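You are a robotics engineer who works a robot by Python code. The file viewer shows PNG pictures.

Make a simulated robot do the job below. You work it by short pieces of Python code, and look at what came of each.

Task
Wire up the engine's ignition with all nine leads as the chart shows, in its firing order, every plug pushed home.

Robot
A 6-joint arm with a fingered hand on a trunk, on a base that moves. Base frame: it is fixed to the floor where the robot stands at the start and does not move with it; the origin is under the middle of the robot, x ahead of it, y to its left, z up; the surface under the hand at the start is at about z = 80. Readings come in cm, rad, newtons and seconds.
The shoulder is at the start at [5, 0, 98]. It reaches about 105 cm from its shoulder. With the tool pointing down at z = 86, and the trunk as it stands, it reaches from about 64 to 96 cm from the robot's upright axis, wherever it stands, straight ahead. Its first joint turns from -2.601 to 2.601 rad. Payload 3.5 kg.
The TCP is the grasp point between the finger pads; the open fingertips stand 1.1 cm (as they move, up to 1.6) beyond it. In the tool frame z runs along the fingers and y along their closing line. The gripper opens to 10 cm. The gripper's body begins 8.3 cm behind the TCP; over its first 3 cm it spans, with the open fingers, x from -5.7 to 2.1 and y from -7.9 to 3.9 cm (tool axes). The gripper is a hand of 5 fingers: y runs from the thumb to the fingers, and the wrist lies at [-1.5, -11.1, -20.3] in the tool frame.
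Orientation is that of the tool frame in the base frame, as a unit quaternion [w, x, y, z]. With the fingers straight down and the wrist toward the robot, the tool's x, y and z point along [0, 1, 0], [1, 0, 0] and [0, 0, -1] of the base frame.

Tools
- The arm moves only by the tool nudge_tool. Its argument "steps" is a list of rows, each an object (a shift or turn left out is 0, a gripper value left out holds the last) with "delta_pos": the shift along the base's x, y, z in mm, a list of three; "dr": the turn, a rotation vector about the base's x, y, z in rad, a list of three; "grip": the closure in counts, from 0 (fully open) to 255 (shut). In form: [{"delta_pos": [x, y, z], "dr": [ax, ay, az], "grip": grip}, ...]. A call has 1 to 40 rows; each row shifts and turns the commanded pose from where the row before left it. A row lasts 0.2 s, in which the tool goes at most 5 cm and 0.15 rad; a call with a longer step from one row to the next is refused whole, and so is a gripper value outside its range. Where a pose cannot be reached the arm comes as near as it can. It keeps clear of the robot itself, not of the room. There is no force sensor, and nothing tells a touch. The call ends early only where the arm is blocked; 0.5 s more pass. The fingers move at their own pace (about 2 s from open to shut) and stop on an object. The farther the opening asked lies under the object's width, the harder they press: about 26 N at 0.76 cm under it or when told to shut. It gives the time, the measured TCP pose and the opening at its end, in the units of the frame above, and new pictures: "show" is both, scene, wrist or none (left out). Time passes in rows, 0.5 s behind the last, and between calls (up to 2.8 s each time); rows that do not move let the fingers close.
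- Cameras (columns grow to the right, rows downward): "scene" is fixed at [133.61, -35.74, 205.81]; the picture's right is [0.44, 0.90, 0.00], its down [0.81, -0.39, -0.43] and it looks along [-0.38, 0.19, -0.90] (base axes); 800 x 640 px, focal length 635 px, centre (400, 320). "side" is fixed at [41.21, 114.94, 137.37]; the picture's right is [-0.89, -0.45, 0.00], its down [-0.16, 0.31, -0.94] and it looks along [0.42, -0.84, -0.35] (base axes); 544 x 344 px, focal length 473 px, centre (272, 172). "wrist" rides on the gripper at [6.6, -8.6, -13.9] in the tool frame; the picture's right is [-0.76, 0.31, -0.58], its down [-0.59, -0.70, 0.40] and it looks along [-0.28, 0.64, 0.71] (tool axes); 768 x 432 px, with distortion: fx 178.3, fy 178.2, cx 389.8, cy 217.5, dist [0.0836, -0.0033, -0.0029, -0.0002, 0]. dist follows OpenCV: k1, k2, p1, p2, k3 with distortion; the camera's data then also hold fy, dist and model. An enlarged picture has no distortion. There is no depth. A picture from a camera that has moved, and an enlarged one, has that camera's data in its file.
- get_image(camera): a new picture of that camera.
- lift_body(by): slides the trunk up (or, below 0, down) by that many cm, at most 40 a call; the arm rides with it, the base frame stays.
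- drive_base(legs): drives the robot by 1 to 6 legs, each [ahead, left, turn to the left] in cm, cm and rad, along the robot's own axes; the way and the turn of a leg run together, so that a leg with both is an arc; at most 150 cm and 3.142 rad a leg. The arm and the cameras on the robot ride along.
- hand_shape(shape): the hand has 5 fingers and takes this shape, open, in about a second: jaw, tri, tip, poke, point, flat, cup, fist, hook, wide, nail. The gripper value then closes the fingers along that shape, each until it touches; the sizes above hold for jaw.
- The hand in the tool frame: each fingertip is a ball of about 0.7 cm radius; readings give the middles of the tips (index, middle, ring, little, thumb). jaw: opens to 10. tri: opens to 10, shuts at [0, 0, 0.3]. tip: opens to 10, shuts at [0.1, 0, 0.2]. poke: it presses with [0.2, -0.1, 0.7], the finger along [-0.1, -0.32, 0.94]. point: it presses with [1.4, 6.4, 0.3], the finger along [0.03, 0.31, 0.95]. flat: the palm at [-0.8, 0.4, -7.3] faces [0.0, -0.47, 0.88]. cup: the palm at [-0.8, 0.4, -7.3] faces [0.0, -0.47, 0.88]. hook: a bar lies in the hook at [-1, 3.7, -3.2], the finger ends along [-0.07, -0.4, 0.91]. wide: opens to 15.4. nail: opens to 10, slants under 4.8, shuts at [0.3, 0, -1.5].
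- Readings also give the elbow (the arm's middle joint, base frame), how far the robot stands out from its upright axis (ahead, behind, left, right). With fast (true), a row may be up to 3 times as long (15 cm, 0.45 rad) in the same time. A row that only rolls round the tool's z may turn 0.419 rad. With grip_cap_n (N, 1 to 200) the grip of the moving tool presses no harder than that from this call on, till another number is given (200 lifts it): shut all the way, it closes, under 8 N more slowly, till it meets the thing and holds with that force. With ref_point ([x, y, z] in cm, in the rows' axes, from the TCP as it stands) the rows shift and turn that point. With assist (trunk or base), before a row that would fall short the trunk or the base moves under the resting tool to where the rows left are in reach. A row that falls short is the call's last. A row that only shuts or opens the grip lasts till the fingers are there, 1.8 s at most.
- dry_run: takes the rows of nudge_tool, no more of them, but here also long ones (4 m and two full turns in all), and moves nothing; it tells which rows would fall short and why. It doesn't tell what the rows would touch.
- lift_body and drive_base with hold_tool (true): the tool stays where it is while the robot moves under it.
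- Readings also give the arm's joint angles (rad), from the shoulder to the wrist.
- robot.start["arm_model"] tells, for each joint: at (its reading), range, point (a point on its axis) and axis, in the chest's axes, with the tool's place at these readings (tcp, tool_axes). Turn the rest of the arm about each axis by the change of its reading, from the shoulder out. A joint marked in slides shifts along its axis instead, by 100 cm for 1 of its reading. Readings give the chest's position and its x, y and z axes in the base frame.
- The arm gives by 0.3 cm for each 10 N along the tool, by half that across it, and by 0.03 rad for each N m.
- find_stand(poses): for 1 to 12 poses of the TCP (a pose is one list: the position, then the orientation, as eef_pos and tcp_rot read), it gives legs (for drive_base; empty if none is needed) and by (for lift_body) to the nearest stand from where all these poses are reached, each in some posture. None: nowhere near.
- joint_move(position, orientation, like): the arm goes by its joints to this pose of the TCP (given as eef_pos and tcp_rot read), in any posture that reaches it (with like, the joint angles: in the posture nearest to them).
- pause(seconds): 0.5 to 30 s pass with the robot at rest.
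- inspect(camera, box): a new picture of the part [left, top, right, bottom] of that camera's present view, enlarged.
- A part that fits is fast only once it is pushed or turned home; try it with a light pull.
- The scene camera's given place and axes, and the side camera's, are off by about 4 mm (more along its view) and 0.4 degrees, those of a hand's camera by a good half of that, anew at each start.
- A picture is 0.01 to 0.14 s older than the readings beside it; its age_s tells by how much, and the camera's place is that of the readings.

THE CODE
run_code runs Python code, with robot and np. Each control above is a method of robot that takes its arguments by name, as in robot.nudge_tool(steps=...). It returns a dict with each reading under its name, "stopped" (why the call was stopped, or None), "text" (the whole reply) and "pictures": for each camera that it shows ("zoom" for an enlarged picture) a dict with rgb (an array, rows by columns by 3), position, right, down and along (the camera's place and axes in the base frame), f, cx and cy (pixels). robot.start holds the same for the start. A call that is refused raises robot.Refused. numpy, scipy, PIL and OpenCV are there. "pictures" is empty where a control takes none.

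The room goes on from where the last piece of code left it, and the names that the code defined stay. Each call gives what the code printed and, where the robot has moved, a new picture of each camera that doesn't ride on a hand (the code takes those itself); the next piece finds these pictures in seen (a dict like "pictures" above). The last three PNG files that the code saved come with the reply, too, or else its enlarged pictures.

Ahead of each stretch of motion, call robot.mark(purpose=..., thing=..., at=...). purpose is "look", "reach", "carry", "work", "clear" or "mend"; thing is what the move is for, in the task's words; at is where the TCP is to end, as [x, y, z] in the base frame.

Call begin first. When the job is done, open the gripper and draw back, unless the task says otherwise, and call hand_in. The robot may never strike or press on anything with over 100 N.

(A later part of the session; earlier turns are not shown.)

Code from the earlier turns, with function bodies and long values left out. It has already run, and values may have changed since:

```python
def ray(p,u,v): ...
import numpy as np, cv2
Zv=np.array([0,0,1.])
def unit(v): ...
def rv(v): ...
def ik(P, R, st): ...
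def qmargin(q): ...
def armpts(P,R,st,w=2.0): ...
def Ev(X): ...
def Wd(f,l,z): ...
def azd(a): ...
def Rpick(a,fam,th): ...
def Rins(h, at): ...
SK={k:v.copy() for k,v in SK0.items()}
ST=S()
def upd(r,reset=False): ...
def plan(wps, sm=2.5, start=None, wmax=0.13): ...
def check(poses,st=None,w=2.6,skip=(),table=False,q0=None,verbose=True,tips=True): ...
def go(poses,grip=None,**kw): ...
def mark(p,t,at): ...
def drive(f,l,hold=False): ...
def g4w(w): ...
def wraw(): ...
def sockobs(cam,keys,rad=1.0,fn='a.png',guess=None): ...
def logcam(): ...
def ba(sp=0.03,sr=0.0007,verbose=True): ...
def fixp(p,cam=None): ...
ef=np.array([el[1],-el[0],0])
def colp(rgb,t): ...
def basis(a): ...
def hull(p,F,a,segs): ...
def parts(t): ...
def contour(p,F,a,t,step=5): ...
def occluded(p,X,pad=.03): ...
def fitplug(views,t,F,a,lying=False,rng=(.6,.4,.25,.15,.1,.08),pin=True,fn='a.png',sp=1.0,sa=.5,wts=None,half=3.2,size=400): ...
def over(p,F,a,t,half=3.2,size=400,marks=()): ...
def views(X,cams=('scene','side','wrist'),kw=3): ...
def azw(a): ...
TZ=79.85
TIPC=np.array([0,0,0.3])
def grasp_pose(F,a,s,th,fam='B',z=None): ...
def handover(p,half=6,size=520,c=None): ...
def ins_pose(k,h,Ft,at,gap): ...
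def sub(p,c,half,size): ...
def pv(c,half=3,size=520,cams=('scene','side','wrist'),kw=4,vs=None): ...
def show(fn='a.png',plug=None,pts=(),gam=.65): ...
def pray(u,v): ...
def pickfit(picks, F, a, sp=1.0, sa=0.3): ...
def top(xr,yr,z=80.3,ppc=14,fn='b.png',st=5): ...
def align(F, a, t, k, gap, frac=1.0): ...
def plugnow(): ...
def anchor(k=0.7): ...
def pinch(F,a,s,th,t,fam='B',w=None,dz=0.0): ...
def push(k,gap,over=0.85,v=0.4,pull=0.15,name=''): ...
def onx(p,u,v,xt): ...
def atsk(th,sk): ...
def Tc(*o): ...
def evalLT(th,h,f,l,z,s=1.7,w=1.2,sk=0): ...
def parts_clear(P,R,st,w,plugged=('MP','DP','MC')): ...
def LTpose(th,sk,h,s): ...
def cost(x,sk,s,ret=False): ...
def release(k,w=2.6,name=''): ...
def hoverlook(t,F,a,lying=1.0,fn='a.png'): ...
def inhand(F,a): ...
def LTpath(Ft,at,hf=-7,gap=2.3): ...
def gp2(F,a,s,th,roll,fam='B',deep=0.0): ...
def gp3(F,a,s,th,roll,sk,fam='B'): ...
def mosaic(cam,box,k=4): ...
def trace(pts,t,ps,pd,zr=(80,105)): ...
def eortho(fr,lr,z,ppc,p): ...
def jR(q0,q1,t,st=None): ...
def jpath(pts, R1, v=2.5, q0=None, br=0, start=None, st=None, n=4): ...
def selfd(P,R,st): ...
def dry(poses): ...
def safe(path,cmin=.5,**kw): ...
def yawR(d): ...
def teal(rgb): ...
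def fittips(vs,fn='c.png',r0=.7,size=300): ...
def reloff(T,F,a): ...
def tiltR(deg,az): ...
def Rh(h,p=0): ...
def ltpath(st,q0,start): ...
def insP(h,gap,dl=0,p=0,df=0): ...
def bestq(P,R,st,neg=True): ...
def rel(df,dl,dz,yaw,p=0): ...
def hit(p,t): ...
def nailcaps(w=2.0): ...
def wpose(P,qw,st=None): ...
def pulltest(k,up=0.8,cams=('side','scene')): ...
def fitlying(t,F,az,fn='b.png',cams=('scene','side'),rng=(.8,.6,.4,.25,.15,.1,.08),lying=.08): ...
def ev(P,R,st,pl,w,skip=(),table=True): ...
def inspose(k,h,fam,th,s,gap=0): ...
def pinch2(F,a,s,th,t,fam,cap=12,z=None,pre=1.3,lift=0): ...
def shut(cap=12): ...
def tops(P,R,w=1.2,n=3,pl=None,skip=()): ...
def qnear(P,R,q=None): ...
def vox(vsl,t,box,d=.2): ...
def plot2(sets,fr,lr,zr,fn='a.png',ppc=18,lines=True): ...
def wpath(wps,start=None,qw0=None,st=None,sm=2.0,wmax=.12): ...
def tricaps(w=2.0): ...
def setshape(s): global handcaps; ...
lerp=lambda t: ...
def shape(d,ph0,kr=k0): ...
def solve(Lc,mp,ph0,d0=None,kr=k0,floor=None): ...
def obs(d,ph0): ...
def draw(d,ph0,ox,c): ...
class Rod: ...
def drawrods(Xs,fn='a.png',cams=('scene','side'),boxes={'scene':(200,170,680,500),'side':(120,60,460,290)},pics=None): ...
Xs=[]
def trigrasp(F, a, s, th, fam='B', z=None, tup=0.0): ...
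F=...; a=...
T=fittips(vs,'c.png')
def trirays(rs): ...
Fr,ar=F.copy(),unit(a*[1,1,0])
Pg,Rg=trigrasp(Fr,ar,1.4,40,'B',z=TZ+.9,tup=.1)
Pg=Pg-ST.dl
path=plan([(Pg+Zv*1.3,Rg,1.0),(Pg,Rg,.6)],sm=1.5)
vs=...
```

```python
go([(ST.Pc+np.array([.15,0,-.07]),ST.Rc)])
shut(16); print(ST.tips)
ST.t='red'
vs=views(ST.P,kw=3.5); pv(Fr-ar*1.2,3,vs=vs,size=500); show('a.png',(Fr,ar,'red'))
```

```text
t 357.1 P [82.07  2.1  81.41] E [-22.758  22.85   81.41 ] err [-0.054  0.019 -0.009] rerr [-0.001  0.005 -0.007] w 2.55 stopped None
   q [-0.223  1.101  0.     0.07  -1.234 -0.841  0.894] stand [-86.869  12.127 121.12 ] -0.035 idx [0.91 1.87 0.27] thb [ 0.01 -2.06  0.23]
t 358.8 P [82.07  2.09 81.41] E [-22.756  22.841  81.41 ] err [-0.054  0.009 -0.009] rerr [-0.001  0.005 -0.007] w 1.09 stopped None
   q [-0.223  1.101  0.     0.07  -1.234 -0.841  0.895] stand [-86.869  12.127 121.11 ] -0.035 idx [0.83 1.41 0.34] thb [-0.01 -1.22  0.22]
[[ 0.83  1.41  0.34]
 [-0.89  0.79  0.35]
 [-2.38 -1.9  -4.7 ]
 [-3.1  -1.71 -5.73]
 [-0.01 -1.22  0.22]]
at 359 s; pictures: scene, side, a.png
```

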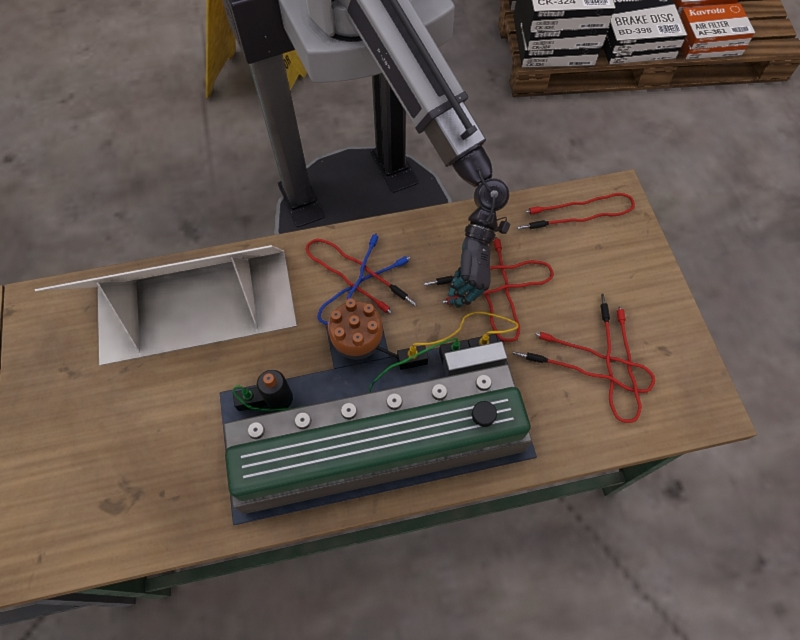

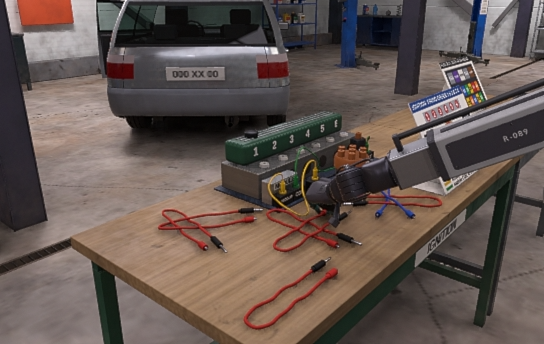

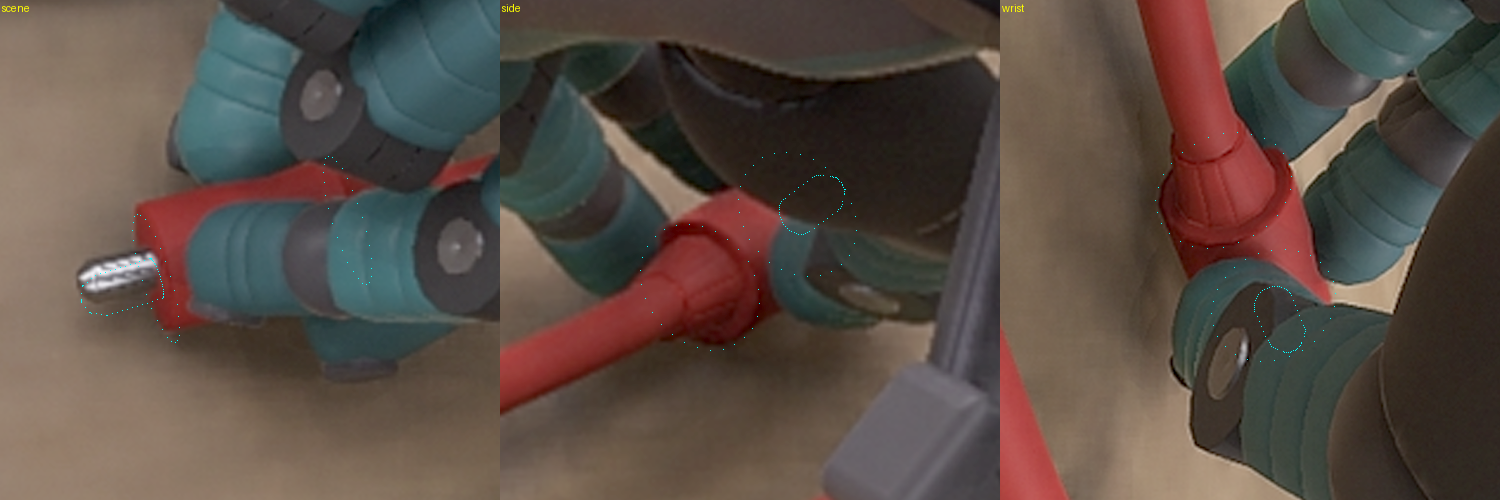

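```python
ST.at=ST.Rc.T@ar; ST.Ft=ST.Rc.T@(Fr-ST.Pc); ST.inn=ST.Rc.T@np.cross(ar,Zv)
def simpath(path,rd,step=1,it=12,mu=.5,skip='T6',verbose=2):
    out=[]
    for i,(P,R) in enumerate(path):
        if i%step and i!=len(path)-1: continue
        rd.settle(P+R@ST.Ft,R@ST.at,R@ST.inn,ST.plugged,skip,it=it,mu=mu); Mt=R.T@rd.M; out.append(rd.X.copy())
        if i%verbose==0 or i==len(path)-1: print(i,Ev(P)[0].round(1),'el',round(np.degrees(np.arcsin((R@ST.at)[2]))),'My',round(Mt[1]),'Max',round(Mt@ST.at),'M',round(np.linalg.norm(Mt)),*rd.info()[:8])
    return out
Pi,Ri=ins_pose('T6',15,ST.Ft,ST.at,2.2); qi=[q for q in ik(Pi,Ri,ST.st) if q[5]<0][0]; print(qi)
q0=ST.q[4:]; P0=ST.Pc
for name,wps in (('A',[(P0+Zv*4,q0,1.2),(Wd(-21,19,95.5),qi[4:],2.0),(Pi,qi[4:],2.0)]),):
    path=wpath(wps); check(path,w=1.3,table=True)
    rd=Rod('red'); rd.settle(Fr,ar,np.cross(ar,Zv),ST.plugged,it=20); Xs=simpath(path,rd,it=25)
drawrods(Xs[::5]+Xs[-1:])
```

```text
[ 0.34   1.322  0.     0.032 -0.809 -0.451  2.06 ]
rows 31 clear (0.65, 'table', 'thb', 0) qmargin (np.float64(-0.187), 18, array([ 0.04,  1.27,  0.  , -0.04, -0.82, -0.47,  2.01])) jump 0.08 qend [ 0.34  1.32  0.    0.03 -0.81 -0.45  2.06]
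0 [-22.7  22.8  81.7] el 0 My -60 Max -1 M 61 free plug F [-26.2, 19.4, 80.6] az -84 el 2 top [-22.7, 24.3, 81.0]
2 [-22.7  22.8  83.8] el -1 My -131 Max 1 M 135 free plug F [-26.2, 19.3, 80.6] az -83 el 2 top [-22.7, 24.3, 83.0]
4 [-22.6  22.7  85.8] el -4 My -213 Max 19 M 227 free plug F [-26.3, 18.9, 80.6] az -84 el 2 top [-22.6, 24.2, 85.1]
6 [-22.4  22.2  87.1] el -15 My -334 Max 45 M 359 free plug F [-26.5, 18.4, 80.6] az -91 el 2 top [-22.2, 25.8, 87.0]
8 [-22.2  21.7  88.5] el -27 My -397 Max 59 M 440 free plug F [-26.5, 18.4, 80.6] az -98 el -3 top [-21.5, 27.3, 89.0]
10 [-22.   21.2  89.8] el -39 My -416 Max 62 M 498 free plug F [-26.4, 18.4, 80.6] az -101 el -10 top [-21.0, 26.6, 91.3]
12 [-21.7  20.7  91.1] el -50 My -403 Max 61 M 517 free plug F [-25.9, 19.2, 81.2] az -103 el -20 top [-20.1, 29.7, 94.0]
14 [-21.5  20.2  92.5] el -62 My -366 Max 57 M 512 free plug F [-25.0, 20.5, 81.8] az -104 el -33 top [-19.4, 32.4, 97.3]
16 [-21.3  19.6  93.8] el -74 My -306 Max 49 M 494 free plug F [-23.4, 22.4, 82.4] az -100 el -50 top [-19.2, 36.6, 102.3]
18 [-21.   19.   95.1] el -85 My -196 Max 36 M 489 free plug F [-21.6, 24.9, 83.2] az -79 el -67 top [-21.9, 34.0, 106.5]
20 [-20.   16.3  95.7] el -88 My -75 Max 19 M 467 free plug F [-21.4, 21.6, 84.5] az -70 el -68 top [-23.6, 29.7, 108.2]
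22 [-18.7  12.6  95.9] el -88 My -40 Max 14 M 467 free plug F [-20.2, 17.8, 84.7] az -70 el -68 top [-22.5, 25.8, 108.4]
24 [-17.3   9.   96.1] el -89 My -10 Max 10 M 468 free plug F [-18.8, 14.1, 84.9] az -70 el -68 top [-21.3, 22.1, 108.6]
26 [-16.    5.3  96.3] el -89 My 20 Max 6 M 469 free plug F [-17.5, 10.4, 85.1] az -69 el -68 top [-20.2, 18.3, 108.7]
28 [-14.6   1.6  96.5] el -90 My 49 Max 2 M 471 free plug F [-16.2, 6.7, 85.2] az -69 el -68 top [-19.1, 14.6, 108.9]
code198:7: RuntimeWarning: invalid value encountered in arcsin
  if i%verbose==0 or i==len(path)-1: print(i,Ev(P)[0].round(1),'el',round(np.degrees(np.arcsin((R@ST.at)[2]))),'My',round(Mt[1]),'Max',round(Mt@ST.at),'M',round(np.linalg.norm(Mt)),*rd.info()[:8])
Traceback (most recent call last):
  File "code198", line 13, in <module>
    rd=Rod('red'); rd.settle(Fr,ar,np.cross(ar,Zv),ST.plugged,it=20); Xs=simpath(path,rd,it=25)
                                                                         ~~~~~~~^^^^^^^^^^^^^^^
  File "code198", line 7, in simpath
    if i%verbose==0 or i==len(path)-1: print(i,Ev(P)[0].round(1),'el',round(np.degrees(np.arcsin((R@ST.at)[2]))),'My',round(Mt[1]),'Max',round(Mt@ST.at),'M',round(np.linalg.norm(Mt)),*rd.info()[:8])
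                                                                      ~~~~~^^^^^^^^^^^^^^^^^^^^^^^^^^^^^^^^^^^^^
ValueError: cannot convert float NaN to integer
at 359 s; pictures: none, as the robot has not moved
```

```python
def ih(fn='a.png',half=3,cams=('scene','side','wrist'),fit=True):
    F,a=plugnow(); vs=views(F-a*1.2,cams,kw=3.5); ST.vs=vs
    if fit:
        F2,a2,info,_=fitplug(vs,ST.t,F,a,fn=None,rng=(.5,.35,.25,.15,.1,.08)); at=ST.Rc.T@a2
        print('fit',info,'Ft',ST.Rc.T@(F2-ST.Pc),'was',ST.Ft,'theta',round(np.degrees(np.arctan2(at[2],abs(at[0]))),1),'ay',round(np.degrees(np.arcsin(at[1])),1)); F,a=F2,a2
    pv(F-a*1.0,half,vs=vs,size=500); show(fn,(F,a,ST.t)); return F,a
mark('carry','red plug to tower 6',Pi)
path=plan([(ST.Pc+Zv*4,None,.9)],sm=1.5)
if dry(path):
    go(path); print(ST.tips[[0,1,4]])
    F,a=ih()
```

```text
t 360.4 P [82.17  1.99 85.34] E [-22.635  22.767  85.34 ] err [ 0.046 -0.091 -0.079] rerr [-0.001  0.005 -0.007] w 0.97 stopped None
   q [-0.222  1.168  0.     0.054 -1.18  -0.862  0.812] stand [-86.859  12.13  121.11 ] -0.035 idx [0.9  1.34 0.36] thb [-0.04 -1.16  0.26]
[[ 0.9   1.34  0.36]
 [-0.84  0.83  0.38]
 [-0.04 -1.16  0.26]]
fit [('scene', 26, 0.003), ('side', 10, 0.023), ('wrist', 23, 0.02)] Ft [-0.723  0.023  1.994] was [-0.975 -0.002  1.832] theta 43.2 ay -2.6
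at 360 s; pictures: scene, side, a.png
```

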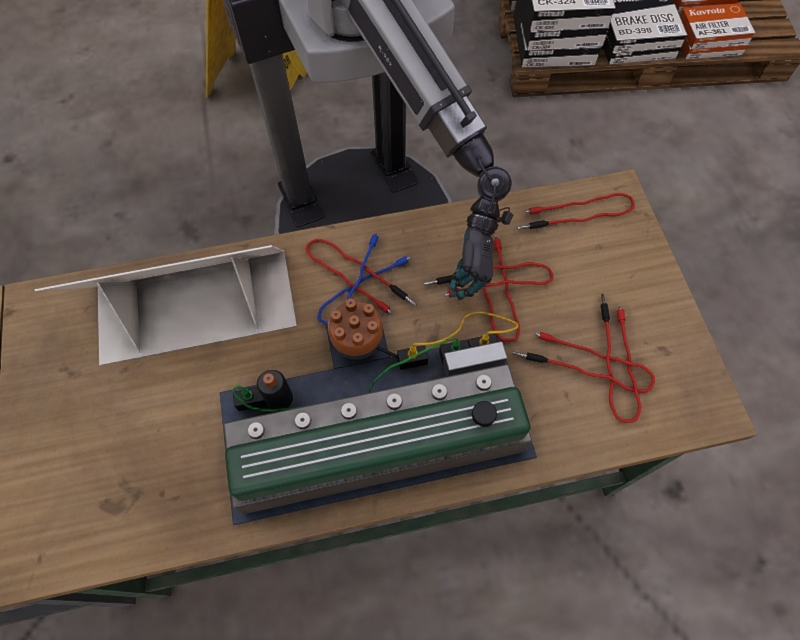

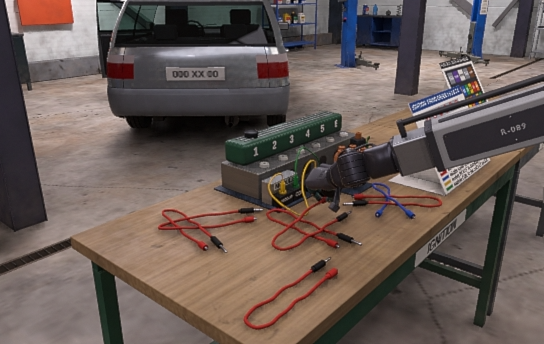

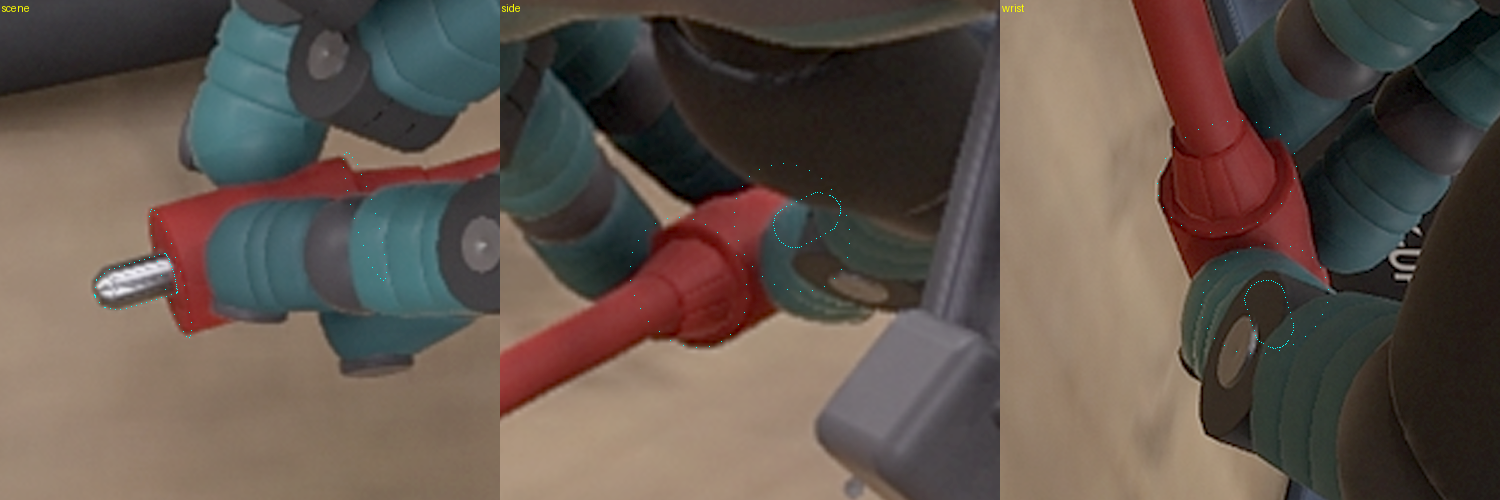

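```python
ST.Ft=ST.Rc.T@(F-ST.Pc); ST.at=ST.Rc.T@a
drive(-92.5,12.1,hold=True); print(ST.tips[[0,1,4]])
F,a=ih()
```

```text
t 362.3 P [82.22  2.   85.37] E [-22.589  22.788  85.37 ] err [0. 0. 0.] rerr [0. 0. 0.] w 0.97 stopped None
   q [-0.182  1.203  0.     0.103 -1.154 -0.843  0.747] stand [-92.373  12.088 121.08 ] -0.035 idx [0.9  1.34 0.36] thb [-0.04 -1.16  0.26]
[[ 0.9   1.34  0.36]
 [-0.84  0.83  0.38]
 [-0.04 -1.16  0.26]]
fit [('scene', 26, 0.013), ('side', 11, 0.034), ('wrist', 23, 0.028)] Ft [-0.744 -0.016  1.882] was [-0.723  0.023  1.994] theta 42.7 ay -2.3
at 362 s; pictures: scene, side, a.png
```

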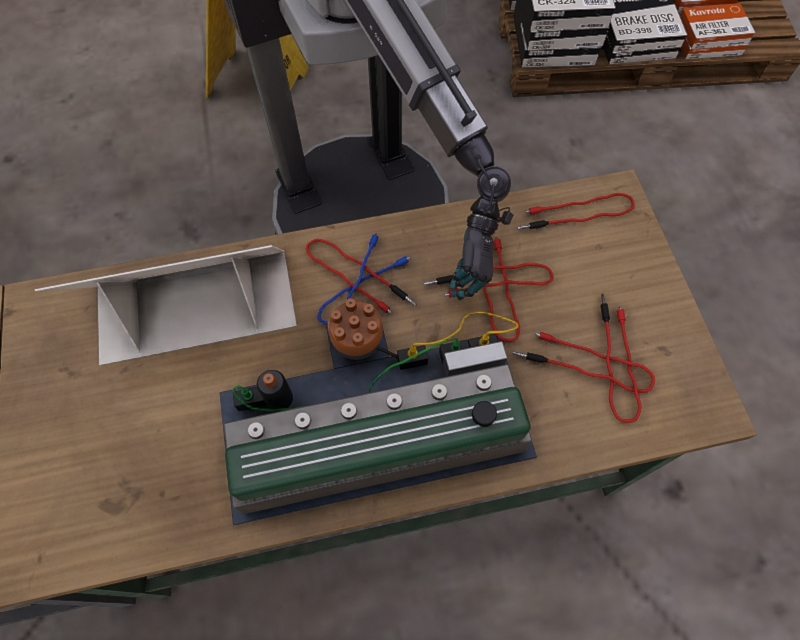

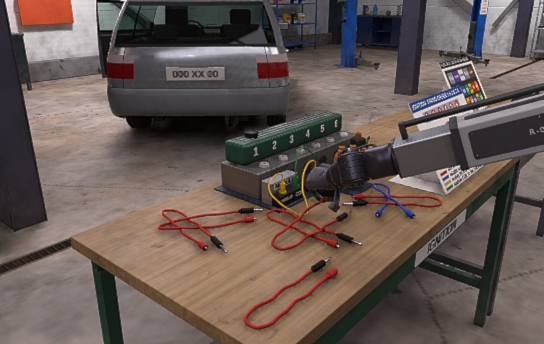

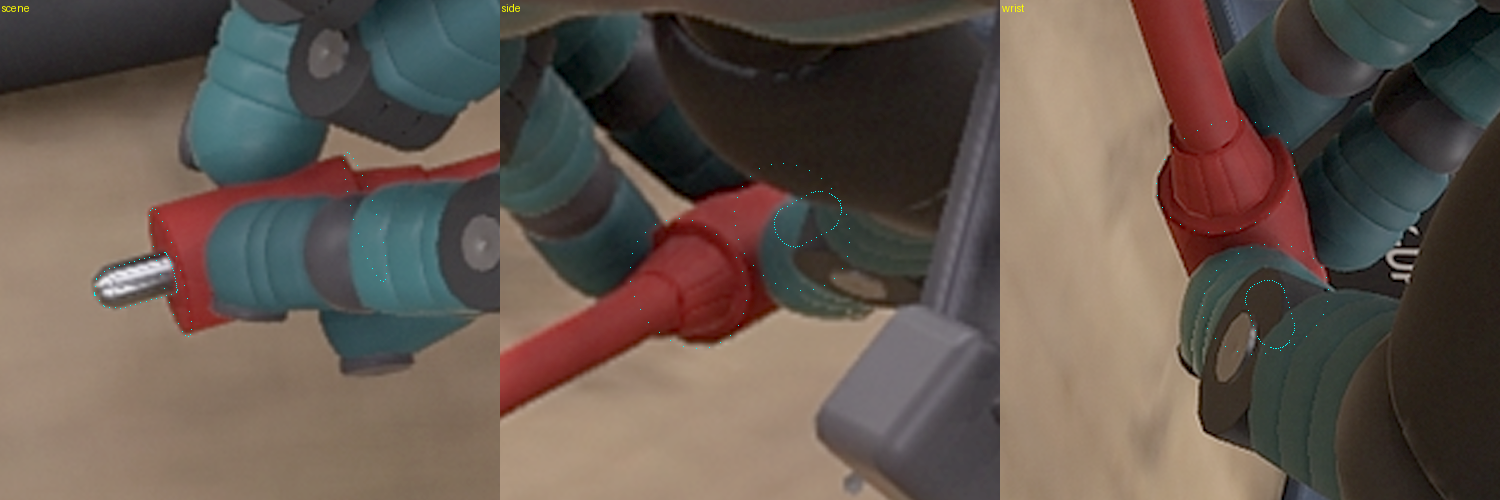

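```python
ST.Ft=ST.Rc.T@(F-ST.Pc); ST.at=ST.Rc.T@a
Pi,Ri=ins_pose('T6',15,ST.Ft,ST.at,2.2); qi=[q for q in ik(Pi,Ri,ST.st) if q[5]<0][0]; print(qi)
Pu=Wd(-21.5,19,95.5); Ru=Rins(5,ST.at); qu=[q for q in ik(Pu,Ru,ST.st) if q[5]<0][0]; print(qu)
full=wpath([(Pu,qu[4:],2.0),(Pi,qi[4:],2.0)],wmax=.11)
print(safe(full,.5,w=1.2,table=True))
els=[round(np.degrees(np.arcsin(np.clip((R@ST.at)[2],-1,1)))) for P,R in full]; print(els)
n=int(np.argmax(np.array(els)<-45))
go(full[:n+1]); print(ST.tips[[0,1,4]]); F,a=ih()
```

```text
[ 0.326  1.35   0.     0.085 -0.778 -0.483  1.959]
[-0.106  1.314  0.     0.048 -1.082 -0.952  2.537]
rows 31 clear (2.28, 'sT3', 'mid', 26) qmargin (np.float64(0.239), 19, array([-0.08,  1.32,  0.  ,  0.05, -1.07, -0.93,  2.5 ])) jump 0.1 qend [ 0.33  1.35  0.    0.09 -0.78 -0.48  1.96]
   self 6.21
True
[-4, -7, -11, -16, -20, -25, -30, -34, -39, -44, -49, -53, -58, -63, -68, -73, -78, -83, -87, -89, -89, -88, -88, -88, -88, -88, -88, -89, -89, -90, -90]
t 364.9 P [82.21 -0.05 90.72] E [-22.119  20.793  90.72 ] err [-0.103  0.077 -0.121] rerr [ 0.002  0.    -0.   ] w 0.92 stopped None
   q [-0.124  1.276  0.     0.068 -1.112 -0.902  1.712] stand [-92.39   12.074 121.08 ] -0.035 idx [0.9  1.34 0.36] thb [-0.04 -1.16  0.26]
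[[ 0.9   1.34  0.36]
 [-1.01  0.71  0.18]
 [-0.04 -1.16  0.26]]
fit [('scene', 14, 0.003)] Ft [-1.056  0.056  1.967] was [-0.744 -0.016  1.882] theta 37.4 ay 4.9
at 366 s; pictures: scene, side, a.png
```

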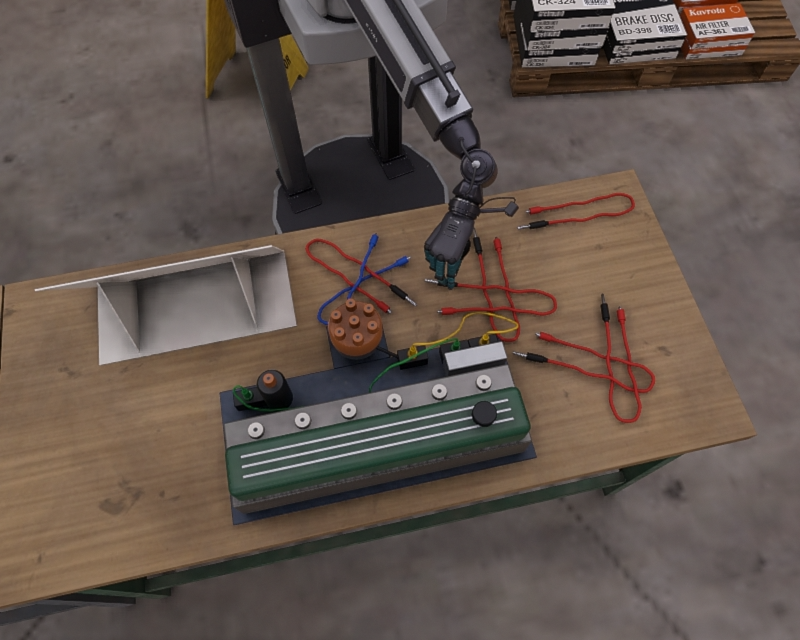

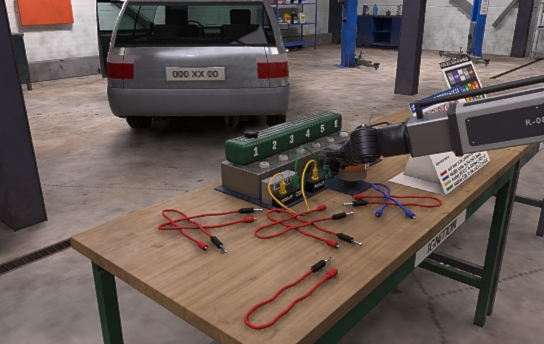

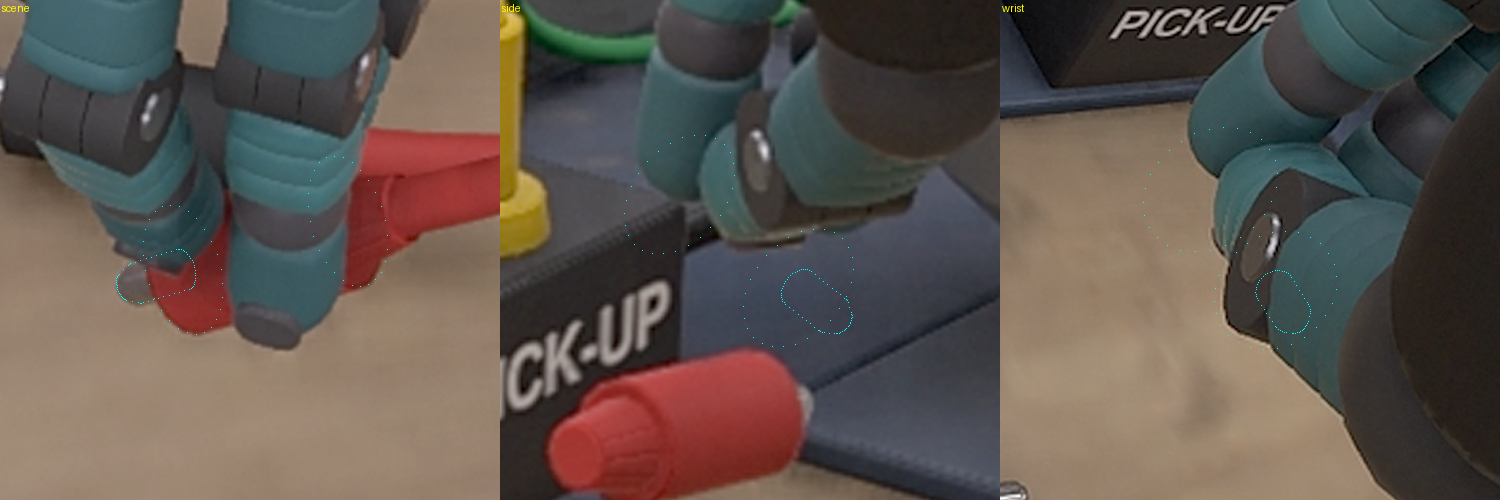

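```python
r=robot.get_image(camera='wrist'); print(r['text'][:600])
top((55,105),(-25,50),ppc=14,fn='c.png')
Fr,ar=fitlying('red',Wd(-18.5,19.5,0)[:2],-100,fn='b.png',rng=(1.2,.8,.6,.4,.25,.15,.1,.08))[:2]
for fam in 'AB':
  for az_ in range(-180,180,30):
    P,R=trigrasp(Wd(-22,25,80.65),azd(az_),1.4,18,fam,z=TZ+.95)
    print(fam,az_,[np.round(q[[3,4,5,6]],2).tolist() for q in ik(P,R,ST.st)],[round(qmargin(q),2) for q in ik(P,R,ST.st)],round(selfd(P,R,ST.st),1))
```

```text
taken
red [83.53  -1.918 80.645] E [-20.398  19.285  80.645] az eng -98.3 el -0.2 [('scene', 42, 0.003), ('side', 27, 0.03)]
A -180 [[0.3, 0.72, -1.61, -1.58], [0.3, -2.42, 1.61, 1.56]] [np.float64(0.17), np.float64(0.17)] -1.6
A -150 [[0.35, 0.54, -1.88, -1.92], [0.35, -2.6, 1.88, 1.22]] [np.float64(-0.09), np.float64(-0.09)] -1.2
A -120 [[0.37, 0.26, -2.05, -2.33], [0.37, -2.88, 2.05, 0.81]] [np.float64(-0.19), np.float64(-0.19)] 0.6
A -90 [[0.36, -0.08, -2.09, -2.79], [0.36, 3.07, 2.09, 0.35]] [np.float64(-0.13), np.float64(-0.2)] 3.6
A -60 [[0.32, -0.4, -1.97, 3.04], [0.32, 2.74, 1.97, -0.11]] [np.float64(-0.03), np.float64(0.04)] 4.8
A -30 [[0.25, -0.64, -1.72, 2.65], [0.25, 2.5, 1.72, -0.49]] [np.float64(0.28), np.float64(0.28)] 5.9
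A 0 [[0.17, -0.8, -1.37, 2.31], [0.17, 2.34, 1.37, -0.83]] [np.float64(0.56), np.float64(0.53)] 6.7
A 30 [[0.11, -0.86, -0.93, 1.94], [0.11, 2.28, 0.93, -1.21]] [np.float64(0.52), np.float64(0.52)] 7.0
A 60 [[0.07, -0.58, -0.48, 1.25], [0.07, 2.56, 0.48, -1.89]] [np.float64(0.37), np.float64(0.31)] 6.4
A 90 [[0.09, 0.5, -0.46, -0.22], [0.09, -2.64, 0.46, 2.92]] [np.float64(0.46), np.float64(0.08)] 5.1
A 120 [[0.15, 0.83, -0.87, -0.92], [0.15, -2.31, 0.87, 2.22]] [np.float64(0.55), np.float64(0.55)] 3.4
A 150 [[0.23, 0.83, -1.27, -1.27], [0.23, -2.31, 1.27, 1.87]] [np.float64(0.52), np.float64(0.52)] -0.0
B -180 [[0.31, -0.61, -1.82, 1.82], [0.31, 2.53, 1.82, -1.32]] [np.float64(0.11), np.float64(0.11)] 6.6
B -150 [[0.25, -0.78, -1.51, 1.49], [0.25, 2.37, 1.51, -1.65]] [np.float64(0.42), np.float64(0.42)] 6.8
B -120 [[0.18, -0.86, -1.13, 1.17], [0.18, 2.28, 1.13, -1.97]] [np.float64(0.58), np.float64(0.58)] 6.7
B -90 [[0.11, -0.79, -0.7, 0.73], [0.11, 2.36, 0.7, -2.41]] [np.float64(0.54), np.float64(0.51)] 6.1
B -60 [[0.08, -0.07, -0.39, -0.35], [0.08, 3.07, 0.39, 2.79]] [np.float64(0.42), np.float64(-0.21)] 5.1
B -30 [[0.1, 0.77, -0.65, -1.57], [0.1, -2.37, 0.65, 1.58]] [np.float64(0.48), np.float64(0.48)] 3.9
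B 0 [[0.15, 0.86, -1.1, -2.05], [0.15, -2.28, 1.1, 1.09]] [np.float64(0.56), np.float64(0.56)] 3.1
B 30 [[0.22, 0.78, -1.5, -2.38], [0.22, -2.36, 1.5, 0.76]] [np.float64(0.51), np.float64(0.5)] 3.1
B 60 [[0.29, 0.6, -1.82, -2.72], [0.29, -2.54, 1.82, 0.42]] [np.float64(0.19), np.float64(0.19)] 3.7
B 90 [[0.33, 0.33, -2.03, -3.13], [0.33, -2.81, 2.03, 0.01]] [np.float64(-0.13), np.float64(-0.03)] 4.5
B 120 [[0.36, -0.01, -2.11, 2.68], [0.36, 3.13, 2.11, -0.46]] [np.float64(-0.12), np.float64(-0.27)] 5.3
B 150 [[0.35, -0.35, -2.03, 2.22], [0.35, 2.79, 2.03, -0.92]] [np.float64(-0.08), np.float64(-0.08)] 6.0
at 366 s; pictures: c.png, b.png
```

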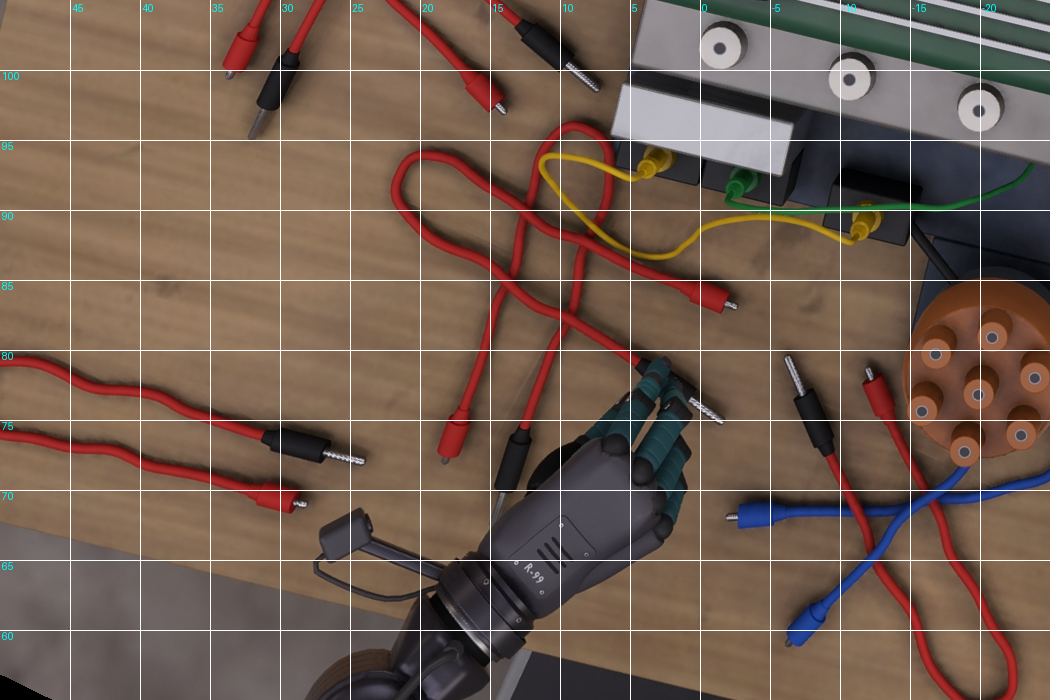

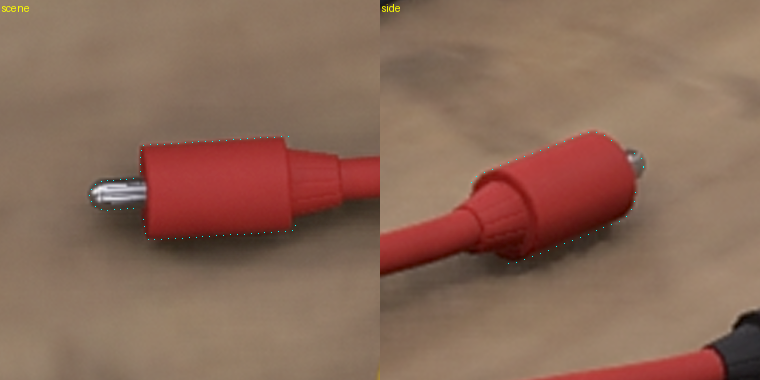

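```python
setshape('tip'); Fr[2]=TZ+.8; ar=unit(ar*[1,1,0])
Pg,Rg=grasp_pose(Fr,ar,1.45,53,'B',z=TZ+.9); print(ev(Pg,Rg,ST.st,ST.plugged,2.3),tops(Pg,Rg,2.3))
ST.at=Rg.T@ar; ST.Ft=Rg.T@(Fr-Pg); ST.inn=Rg.T@np.cross(ar,Zv); ST.t='red'
def Rpath(az,el,ro,th=53,fam='B'):
    a=azd(az)*np.cos(np.radians(el))+Zv*np.sin(np.radians(el)); return rv(a*np.radians(ro))@Rpick(a,fam,th)
def simpath(path,rd,it=12,mu=.5,skip='T6',verbose=2):
    out=[];My=[]
    for i,(P,R) in enumerate(path):
        rd.settle(P+R@ST.Ft,R@ST.at,R@ST.inn,ST.plugged,skip,it=it,mu=mu); Mt=R.T@rd.M; out.append(rd.X.copy()); My.append(Mt[1])
        if verbose and (i%verbose==0 or i==len(path)-1): print(i,Ev(P)[0].round(1),'el',round(np.degrees(np.arcsin(np.clip((R@ST.at)[2],-1,1)))),'My',round(Mt[1]),'Max',round(Mt@ST.at),'M',round(np.linalg.norm(Mt)),*rd.info()[:8])
    return out,np.array(My)
az0=azw(ar)+13.7
for el,ro,z in[(-5,20,3),(-10,30,4),(-15,45,5),(-20,55,7),(-30,70,8),(-45,85,10),(-70,85,13),(-89,85,15)]:
    R=Rpath(az0,el,ro); P=Wd(-21,20,TZ+z); print(el,ro,'thumb side z',round(-R[2,1],2),ev(P,R,ST.st,ST.plugged,1.5),'hand az',round(azw(R[:,2])+13.7))
```

```text
([[0.21, -1.16, -1.21, 0.69]], [0.51, 0.51], 6.0, (0.11, 'table', 'idx')) [('table', 0.11, 'idx'), ('boxes', 3.27, 'plm'), ('pMP', 4.21, 'plm')]
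Traceback (most recent call last):
  File "code203", line 14, in <module>
    R=Rpath(az0,el,ro); P=Wd(-21,20,TZ+z); print(el,ro,'thumb side z',round(-R[2,1],2),ev(P,R,ST.st,ST.plugged,1.5),'hand az',round(azw(R[:,2])+13.7))
                                                                                       ~~^^^^^^^^^^^^^^^^^^^^^^^^^^
  File "code150", line 4, in ev
    qs=ik(P,R,st); c=clear(P,R,st,pl,w=w,skip=skip,table=table); return [q[3:].round(2).tolist() for q in qs[:1]],[round(float(qmargin(q)),2) for q in qs],round(selfd(P,R,st),1),c
                     ~~~~~^^^^^^^^^^^^^^^^^^^^^^^^^^^^^^^^^^^^^
ValueError: matmul: Input operand 1 does not have enough dimensions (has 0, gufunc core with signature (n?,k),(k,m?)->(n?,m?) requires 1)
at 366 s; pictures: none, as the robot has not moved
```

```python
el=np.cross(Zv,ef); print(ef,el,Ev(SK['T6']))
def Rpath(az,e_,ro,th=53,fam='B'):
    a=azd(az)*np.cos(np.radians(e_))+Zv*np.sin(np.radians(e_)); return rv(a*np.radians(ro))@Rpick(a,fam,th)
for e_,ro,z in[(-5,20,3),(-10,30,4),(-15,45,5),(-20,55,7),(-30,70,8),(-45,85,10),(-70,85,13),(-89,85,15)]:
    R=Rpath(az0,e_,ro); P=Wd(-21,20,TZ+z); print(e_,ro,'thumb side z',round(-R[2,1],2),ev(P,R,ST.st,ST.plugged,1.5),'hand az',round(azw(R[:,2])+13.7))
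```

```text
[ 0.972 -0.234  0.   ] [ 0.234  0.972 -0.   ] [[-13.174   0.007  92.503]]
-5 20 thumb side z -0.34 ([[0.17, -1.41, -1.16, 1.12]], [0.46, 0.46], 6.7, (1.5, 'table', 'thb')) hand az -83
-10 30 thumb side z -0.49 ([[0.16, -1.51, -1.17, 1.35]], [0.44, 0.44], 6.9, (2.26, 'table', 'thb')) hand az -75
-15 45 thumb side z -0.68 ([[0.16, -1.64, -1.27, 1.67]], [0.41, 0.41], 7.0, (2.98, 'table', 'thb')) hand az -65
-20 55 thumb side z -0.77 ([[0.16, -1.68, -1.35, 1.85]], [0.42, 0.42], 7.0, (4.79, 'table', 'thb')) hand az -60
-30 70 thumb side z -0.81 ([[0.18, -1.65, -1.47, 2.13]], [0.42, 0.42], 6.8, (4.9, 'table', 'boom')) hand az -54
-45 85 thumb side z -0.7 ([[0.19, -1.5, -1.58, 2.38]], [0.43, 0.43], 6.5, (7.95, 'table', 'thb')) hand az -49
-70 85 thumb side z -0.34 ([[0.14, -1.18, -1.39, 2.44]], [0.56, 0.61], 6.6, (9.74, 'pMC', 'thb')) hand az -29
-89 85 thumb side z -0.02 ([[0.1, -0.92, -1.24, 2.44]], [0.5, 0.5], 6.7, (10.01, 'pMC', 'thb')) hand az -4
at 366 s; pictures: none, as the robot has not moved
```

```python
import copy
rd0=Rod('red'); rd0.settle(Fr,ar,np.cross(ar,Zv),ST.plugged,it=20)
def mk(wl,v=1.5):
    return plan([(Pg+df*ef+dl_*el+dz_*Zv,Rpath(az0+da,e_,ro),v) for df,dl_,dz_,da,e_,ro in wl],start=(Pg,Rg),sm=1.5)
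C_={'direct':[(0,0,3,0,0,0),(0,0,14,0,-89,85)],
 'roll':[(0,0,2,0,0,15),(0,0,3.5,0,-8,38),(0,0,5,0,-15,60),(0,0,7,0,-28,80),(0,0,10,0,-50,88),(0,0,14,0,-89,85)],
 'roll2':[(0,0,2,0,3,15),(0,0,4,0,3,35),(0,0,6.5,0,0,55),(0,0,8,0,-10,75),(0,0,9,0,-30,90),(0,0,11,0,-55,95),(0,0,14,0,-89,90)],
 'roll+yaw':[(0,0,2,-10,0,15),(0,0,3.5,-20,-8,38),(0,0,5,-28,-15,55),(0,0,7,-35,-28,68),(0,0,10,-35,-50,65),(0,0,14,-30,-89,58)],
 'roll-yaw':[(0,0,2,10,0,15),(0,0,3.5,20,-8,38),(0,0,5,28,-15,60),(0,0,7,30,-28,85),(0,0,10,25,-50,105),(0,0,14,0,-89,85)],
}
for k_,wl in C_.items():
    path=mk(wl); Xs,My=simpath(path,copy.deepcopy(rd0),it=20,verbose=0); print(k_,np.round(My).astype(int).tolist()); check(path,w=1.4,table=True,q0=ik(Pg,Rg,ST.st)[0],tips=False)
```

```text
direct [-68, -112, -160, -211, -260, -311, -367, -412, -421, -420, -425, -412, -394, -371, -342, -304, -257, -184, -96, -23]
rows 20 clear (1.36, 'table', 'thb', 0) qmargin (np.float64(0.515), 0, array([-0.2 ,  1.18,  0.  ,  0.21, -1.16, -1.21,  0.69])) jump 0.11 qend [-0.15  1.38  0.    0.11 -0.91 -1.25  2.44]
roll [-62, -86, -100, -112, -120, -125, -124, -120, -116, -119, -133, -117, -80, -48, -33, -17, -14, -14, -15, -15, -9, -5]
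rows 22 clear (1.1, 'table', 'thb', 0) qmargin (np.float64(0.383), 12, array([-0.26,  1.08,  0.  ,  0.22, -1.68, -1.62,  2.25])) jump 0.15 qend [-0.15  1.38  0.    0.11 -0.91 -1.25  2.44]
roll2 [-55, -68, -72, -71, -69, -69, -72, -74, -75, -77, -81, -93, -78, -41, -2, 13, 22, 33, 37, 26, 26, 19, 7, 1]
rows 24 clear (-0.86, 'table', 'boom', 10) qmargin (np.float64(0.266), 14, array([-0.26,  1.09,  0.  ,  0.23, -1.7 , -1.74,  2.34])) jump 0.14 qend [-0.16  1.39  0.    0.13 -0.91 -1.33  2.5 ]
roll+yaw [-57, -72, -77, -75, -72, -69, -65, -61, -64, -74, -100, -148, -164, -168, -182, -187, -186, -180, -166, -142, -89, -39]
rows 22 clear (1.07, 'table', 'thb', 0) qmargin (np.float64(0.025), 12, array([-0.24,  1.18,  0.  ,  0.31, -1.39, -1.98,  2.03])) jump 0.12 qend [-0.16  1.39  0.    0.12 -0.91 -1.3   2.47]
roll-yaw [-63, -92, -117, -145, -178, -205, -222, -231, -225, -203, -175, -139, -97, -47, 2, 48, 82, 110, 114, 110, 100, 80, 42, 10]
rows 24 clear (0.88, 'table', 'boom', 12) qmargin (np.float64(0.299), 10, array([-0.16,  0.96,  0.  ,  0.12, -2.16, -1.09,  2.29])) jump 0.19 qend [-0.15  1.38  0.    0.11 -0.91 -1.25  2.44]
at 366 s; pictures: none, as the robot has not moved
```

```python
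def lowest(path,st=None):
    o=[]
    for P,R in path:
        X,r,n=armpts(P,R,st or ST.st,1.4); m=np.linalg.norm(X-P,axis=1)>7; z=X[m,2]-r[m]-TZ; i=z.argmin(); o.append((round(z[i],1),str(n[m][i])))
    return min(o)
C_={'r3':[(0,0,2,-3,1,14),(0,0,4,-6,-2,33),(0,0,6.5,-8,-8,53),(0,0,8.5,-8,-20,72),(0,0,10,-6,-38,85),(0,0,12,-3,-60,88),(0,0,14,0,-89,85)],
'r4':[(0,0,2,-5,0,14),(0,0,4,-10,-5,33),(0,0,6,-14,-12,52),(0,0,8,-14,-24,70),(0,0,10,-10,-42,80),(0,0,12,-5,-62,85),(0,0,14,0,-89,85)],
'r5':[(0,0,2,-5,0,14),(0,0,4,-10,-5,33),(0,0,6,-14,-12,52),(0,0,8,-14,-24,70),(0,0,10,-5,-42,82),(0,0,12,5,-62,90),(0,0,14,15,-89,88)],
}
for k_,wl in C_.items():
    path=mk(wl); Xs,My=simpath(path,copy.deepcopy(rd0),it=20,verbose=0); print(k_,np.round(My).astype(int).tolist(),lowest(path)); check(path,w=1.4,table=True,q0=ik(Pg,Rg,ST.st)[0],tips=False)
```

```text
r3 [-59, -79, -86, -88, -90, -96, -104, -114, -137, -163, -150, -115, -79, -50, -34, -26, -16, -14, -15, -16, -14, -7] (np.float64(2.1), 'cam')
rows 22 clear (1.12, 'table', 'thb', 0) qmargin (np.float64(0.284), 13, array([-0.26,  1.15,  0.  ,  0.23, -1.56, -1.72,  2.28])) jump 0.14 qend [-0.15  1.38  0.    0.11 -0.91 -1.25  2.44]
r4 [-59, -81, -90, -96, -101, -106, -108, -115, -131, -161, -174, -144, -116, -94, -73, -59, -43, -33, -31, -30, -17, -7] (np.float64(2.6), 'cam')
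rows 22 clear (1.1, 'table', 'thb', 0) qmargin (np.float64(0.278), 11, array([-0.26,  1.13,  0.  ,  0.24, -1.59, -1.73,  2.03])) jump 0.13 qend [-0.15  1.38  0.    0.11 -0.91 -1.25  2.44]
r5 [-60, -82, -91, -96, -102, -106, -109, -117, -135, -173, -168, -136, -103, -75, -51, -32, -8, -3, -14, -15, -11, -4] (np.float64(2.6), 'cam')
rows 22 clear (1.11, 'table', 'thb', 0) qmargin (np.float64(0.287), 11, array([-0.26,  1.13,  0.  ,  0.24, -1.59, -1.72,  2.06])) jump 0.13 qend [-0.11  1.37  0.    0.08 -0.9  -1.06  2.29]
at 366 s; pictures: none, as the robot has not moved
```

```python
Ph=Pg+Zv*2.4
mark('mend','pick the red plug up again',Ph)
r=robot.hand_shape(shape='tip'); upd(r); setshape('tip')
path=plan([(Ph+Zv*1.5,Rg,1.5),(Ph,Rg,1.0)],sm=1.5)
if safe(path,.3,w=5,table=True):
    go(path,grip=g4w(2.4),grip_cap_n=200)
    anchor(); vs=views(Fr,kw=2.5)
    F,a,info,ims=fitplug(vs,'red',Fr,ar,lying=.08,fn=None,size=380); print(Ev(F),azw(a)+13.7,info, ST.tips[[0,4]])
    vs=views(ST.P-Zv,kw=3.5); pv(ST.P-Zv*.8,3.2,vs=vs,size=500); show('a.png',(F,a,'red'),pts=[ST.Pc+ST.Rc@ST.tips[j] for j in(0,4)])
```

```text
rows 13 clear (2.51, 'table', 'idx', 12) qmargin (np.float64(0.355), 0, array([-0.13,  1.28,  0.  ,  0.07, -1.11, -0.91,  1.67])) jump 0.12 qend [-0.2   1.2   0.    0.2  -1.15 -1.22  0.66]
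   self 5.89
t 369.6 P [84.09 -0.26 83.43] E [-20.242  21.029  83.43 ] err [-0.072  0.092  0.099] rerr [ 0.004 -0.002  0.002] w 2.15 stopped None
   q [-0.199  1.204  0.     0.201 -1.148 -1.22   0.663] stand [-92.363  12.09  121.08 ] -0.035 idx [-0.04  1.98  0.45] thb [ 0.03 -1.99  0.31]
anchor: cam-tcp [ 0.069  0.028 -0.176] Pc [84.136 -0.278 83.339]
[[-20.354  19.281  80.697]] -97.66254495742879 [('scene', 33, 0.017), ('side', 24, 0.059), ('wrist', 29, 0.023)] [[-0.04  1.98  0.45]
 [ 0.03 -1.99  0.31]]
at 370 s; pictures: scene, side, a.png
```

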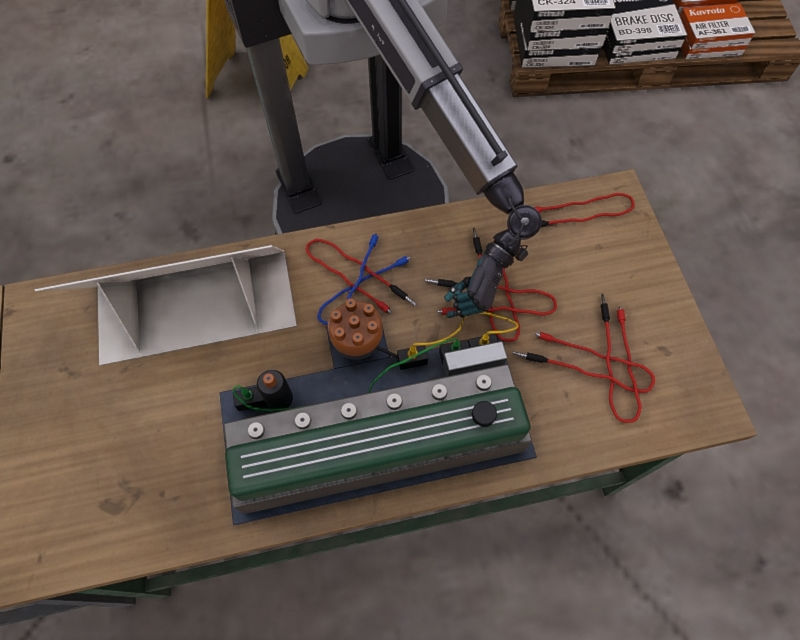

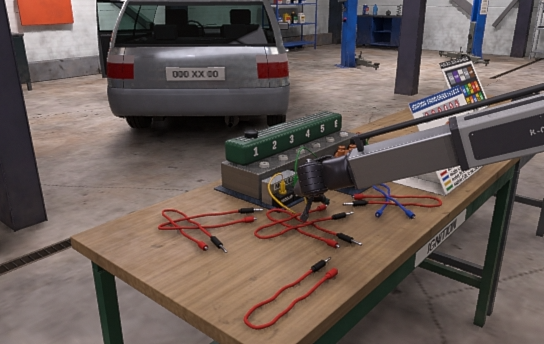

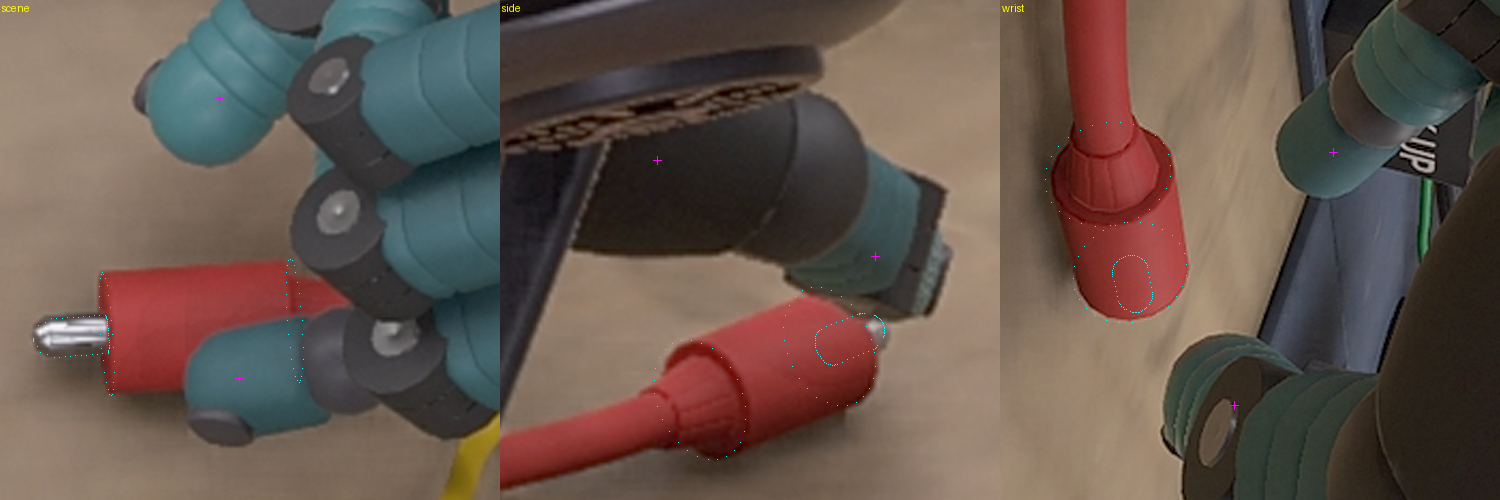

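```python
def tipoff(pk):
    o=[]
    for j,pp in pk.items():
        Y,e=trirays([pray(u,v) for u,v in pp]); d=Y-(ST.Pc+ST.Rc@ST.tips[j]); o.append(d); print(j,e,d)
    return np.mean(o,0)
ST.dl=tipoff({4:[(211,103),(1226,398)],0:[(240,386),(1327,150)]})
Fr,ar=F.copy(),unit(a*[1,1,0])
Pg,Rg=grasp_pose(Fr,ar,1.45,53,'B',z=Fr[2]-.02); Pg=Pg-Rg@((ST.tips[0]+ST.tips[4])/2-TIPC)*np.array([1,1,1])-ST.dl; print(Pg,ST.Pc)
path=plan([(Pg+Zv*1.0,Rg,1.0),(Pg,Rg,.5)],sm=1.5)
check(path,w=2.4,table=True)
if dry(path):
    go(path)
    vs=views(ST.P,kw=3.5); pv(Fr-ar*1.2,3,vs=vs,size=500); show('a.png',(Fr,ar,'red'),pts=[Fr-ar*1.45+s_*np.cross(Zv,ar) for s_ in(-1.99,1.98)])
```

```text
4 [0.04, 0.04] [ 0.014 -0.093 -0.117]
0 [0.02, 0.02] [ 0.039 -0.015 -0.096]
[84.19  -0.245 81.009] [84.136 -0.278 83.339]
rows 5 clear (0.19, 'table', 'idx', 4) qmargin (np.float64(0.508), 4, array([-0.2 ,  1.17,  0.  ,  0.21, -1.16, -1.2 ,  0.69])) jump 0.01 qend [-0.2   1.17  0.    0.21 -1.16 -1.2   0.69]
t 370.8 P [84.17 -0.18 80.92] E [-20.183  21.125  80.92 ] err [-0.02   0.065 -0.089] rerr [ 0.003 -0.002  0.   ] w 2.13 stopped None
   q [-0.199  1.173  0.     0.209 -1.162 -1.199  0.691] stand [-92.385  12.096 121.09 ] -0.035 idx [-0.04  1.98  0.45] thb [-0.14 -2.    0.37]
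at 371 s; pictures: scene, side, a.png
```

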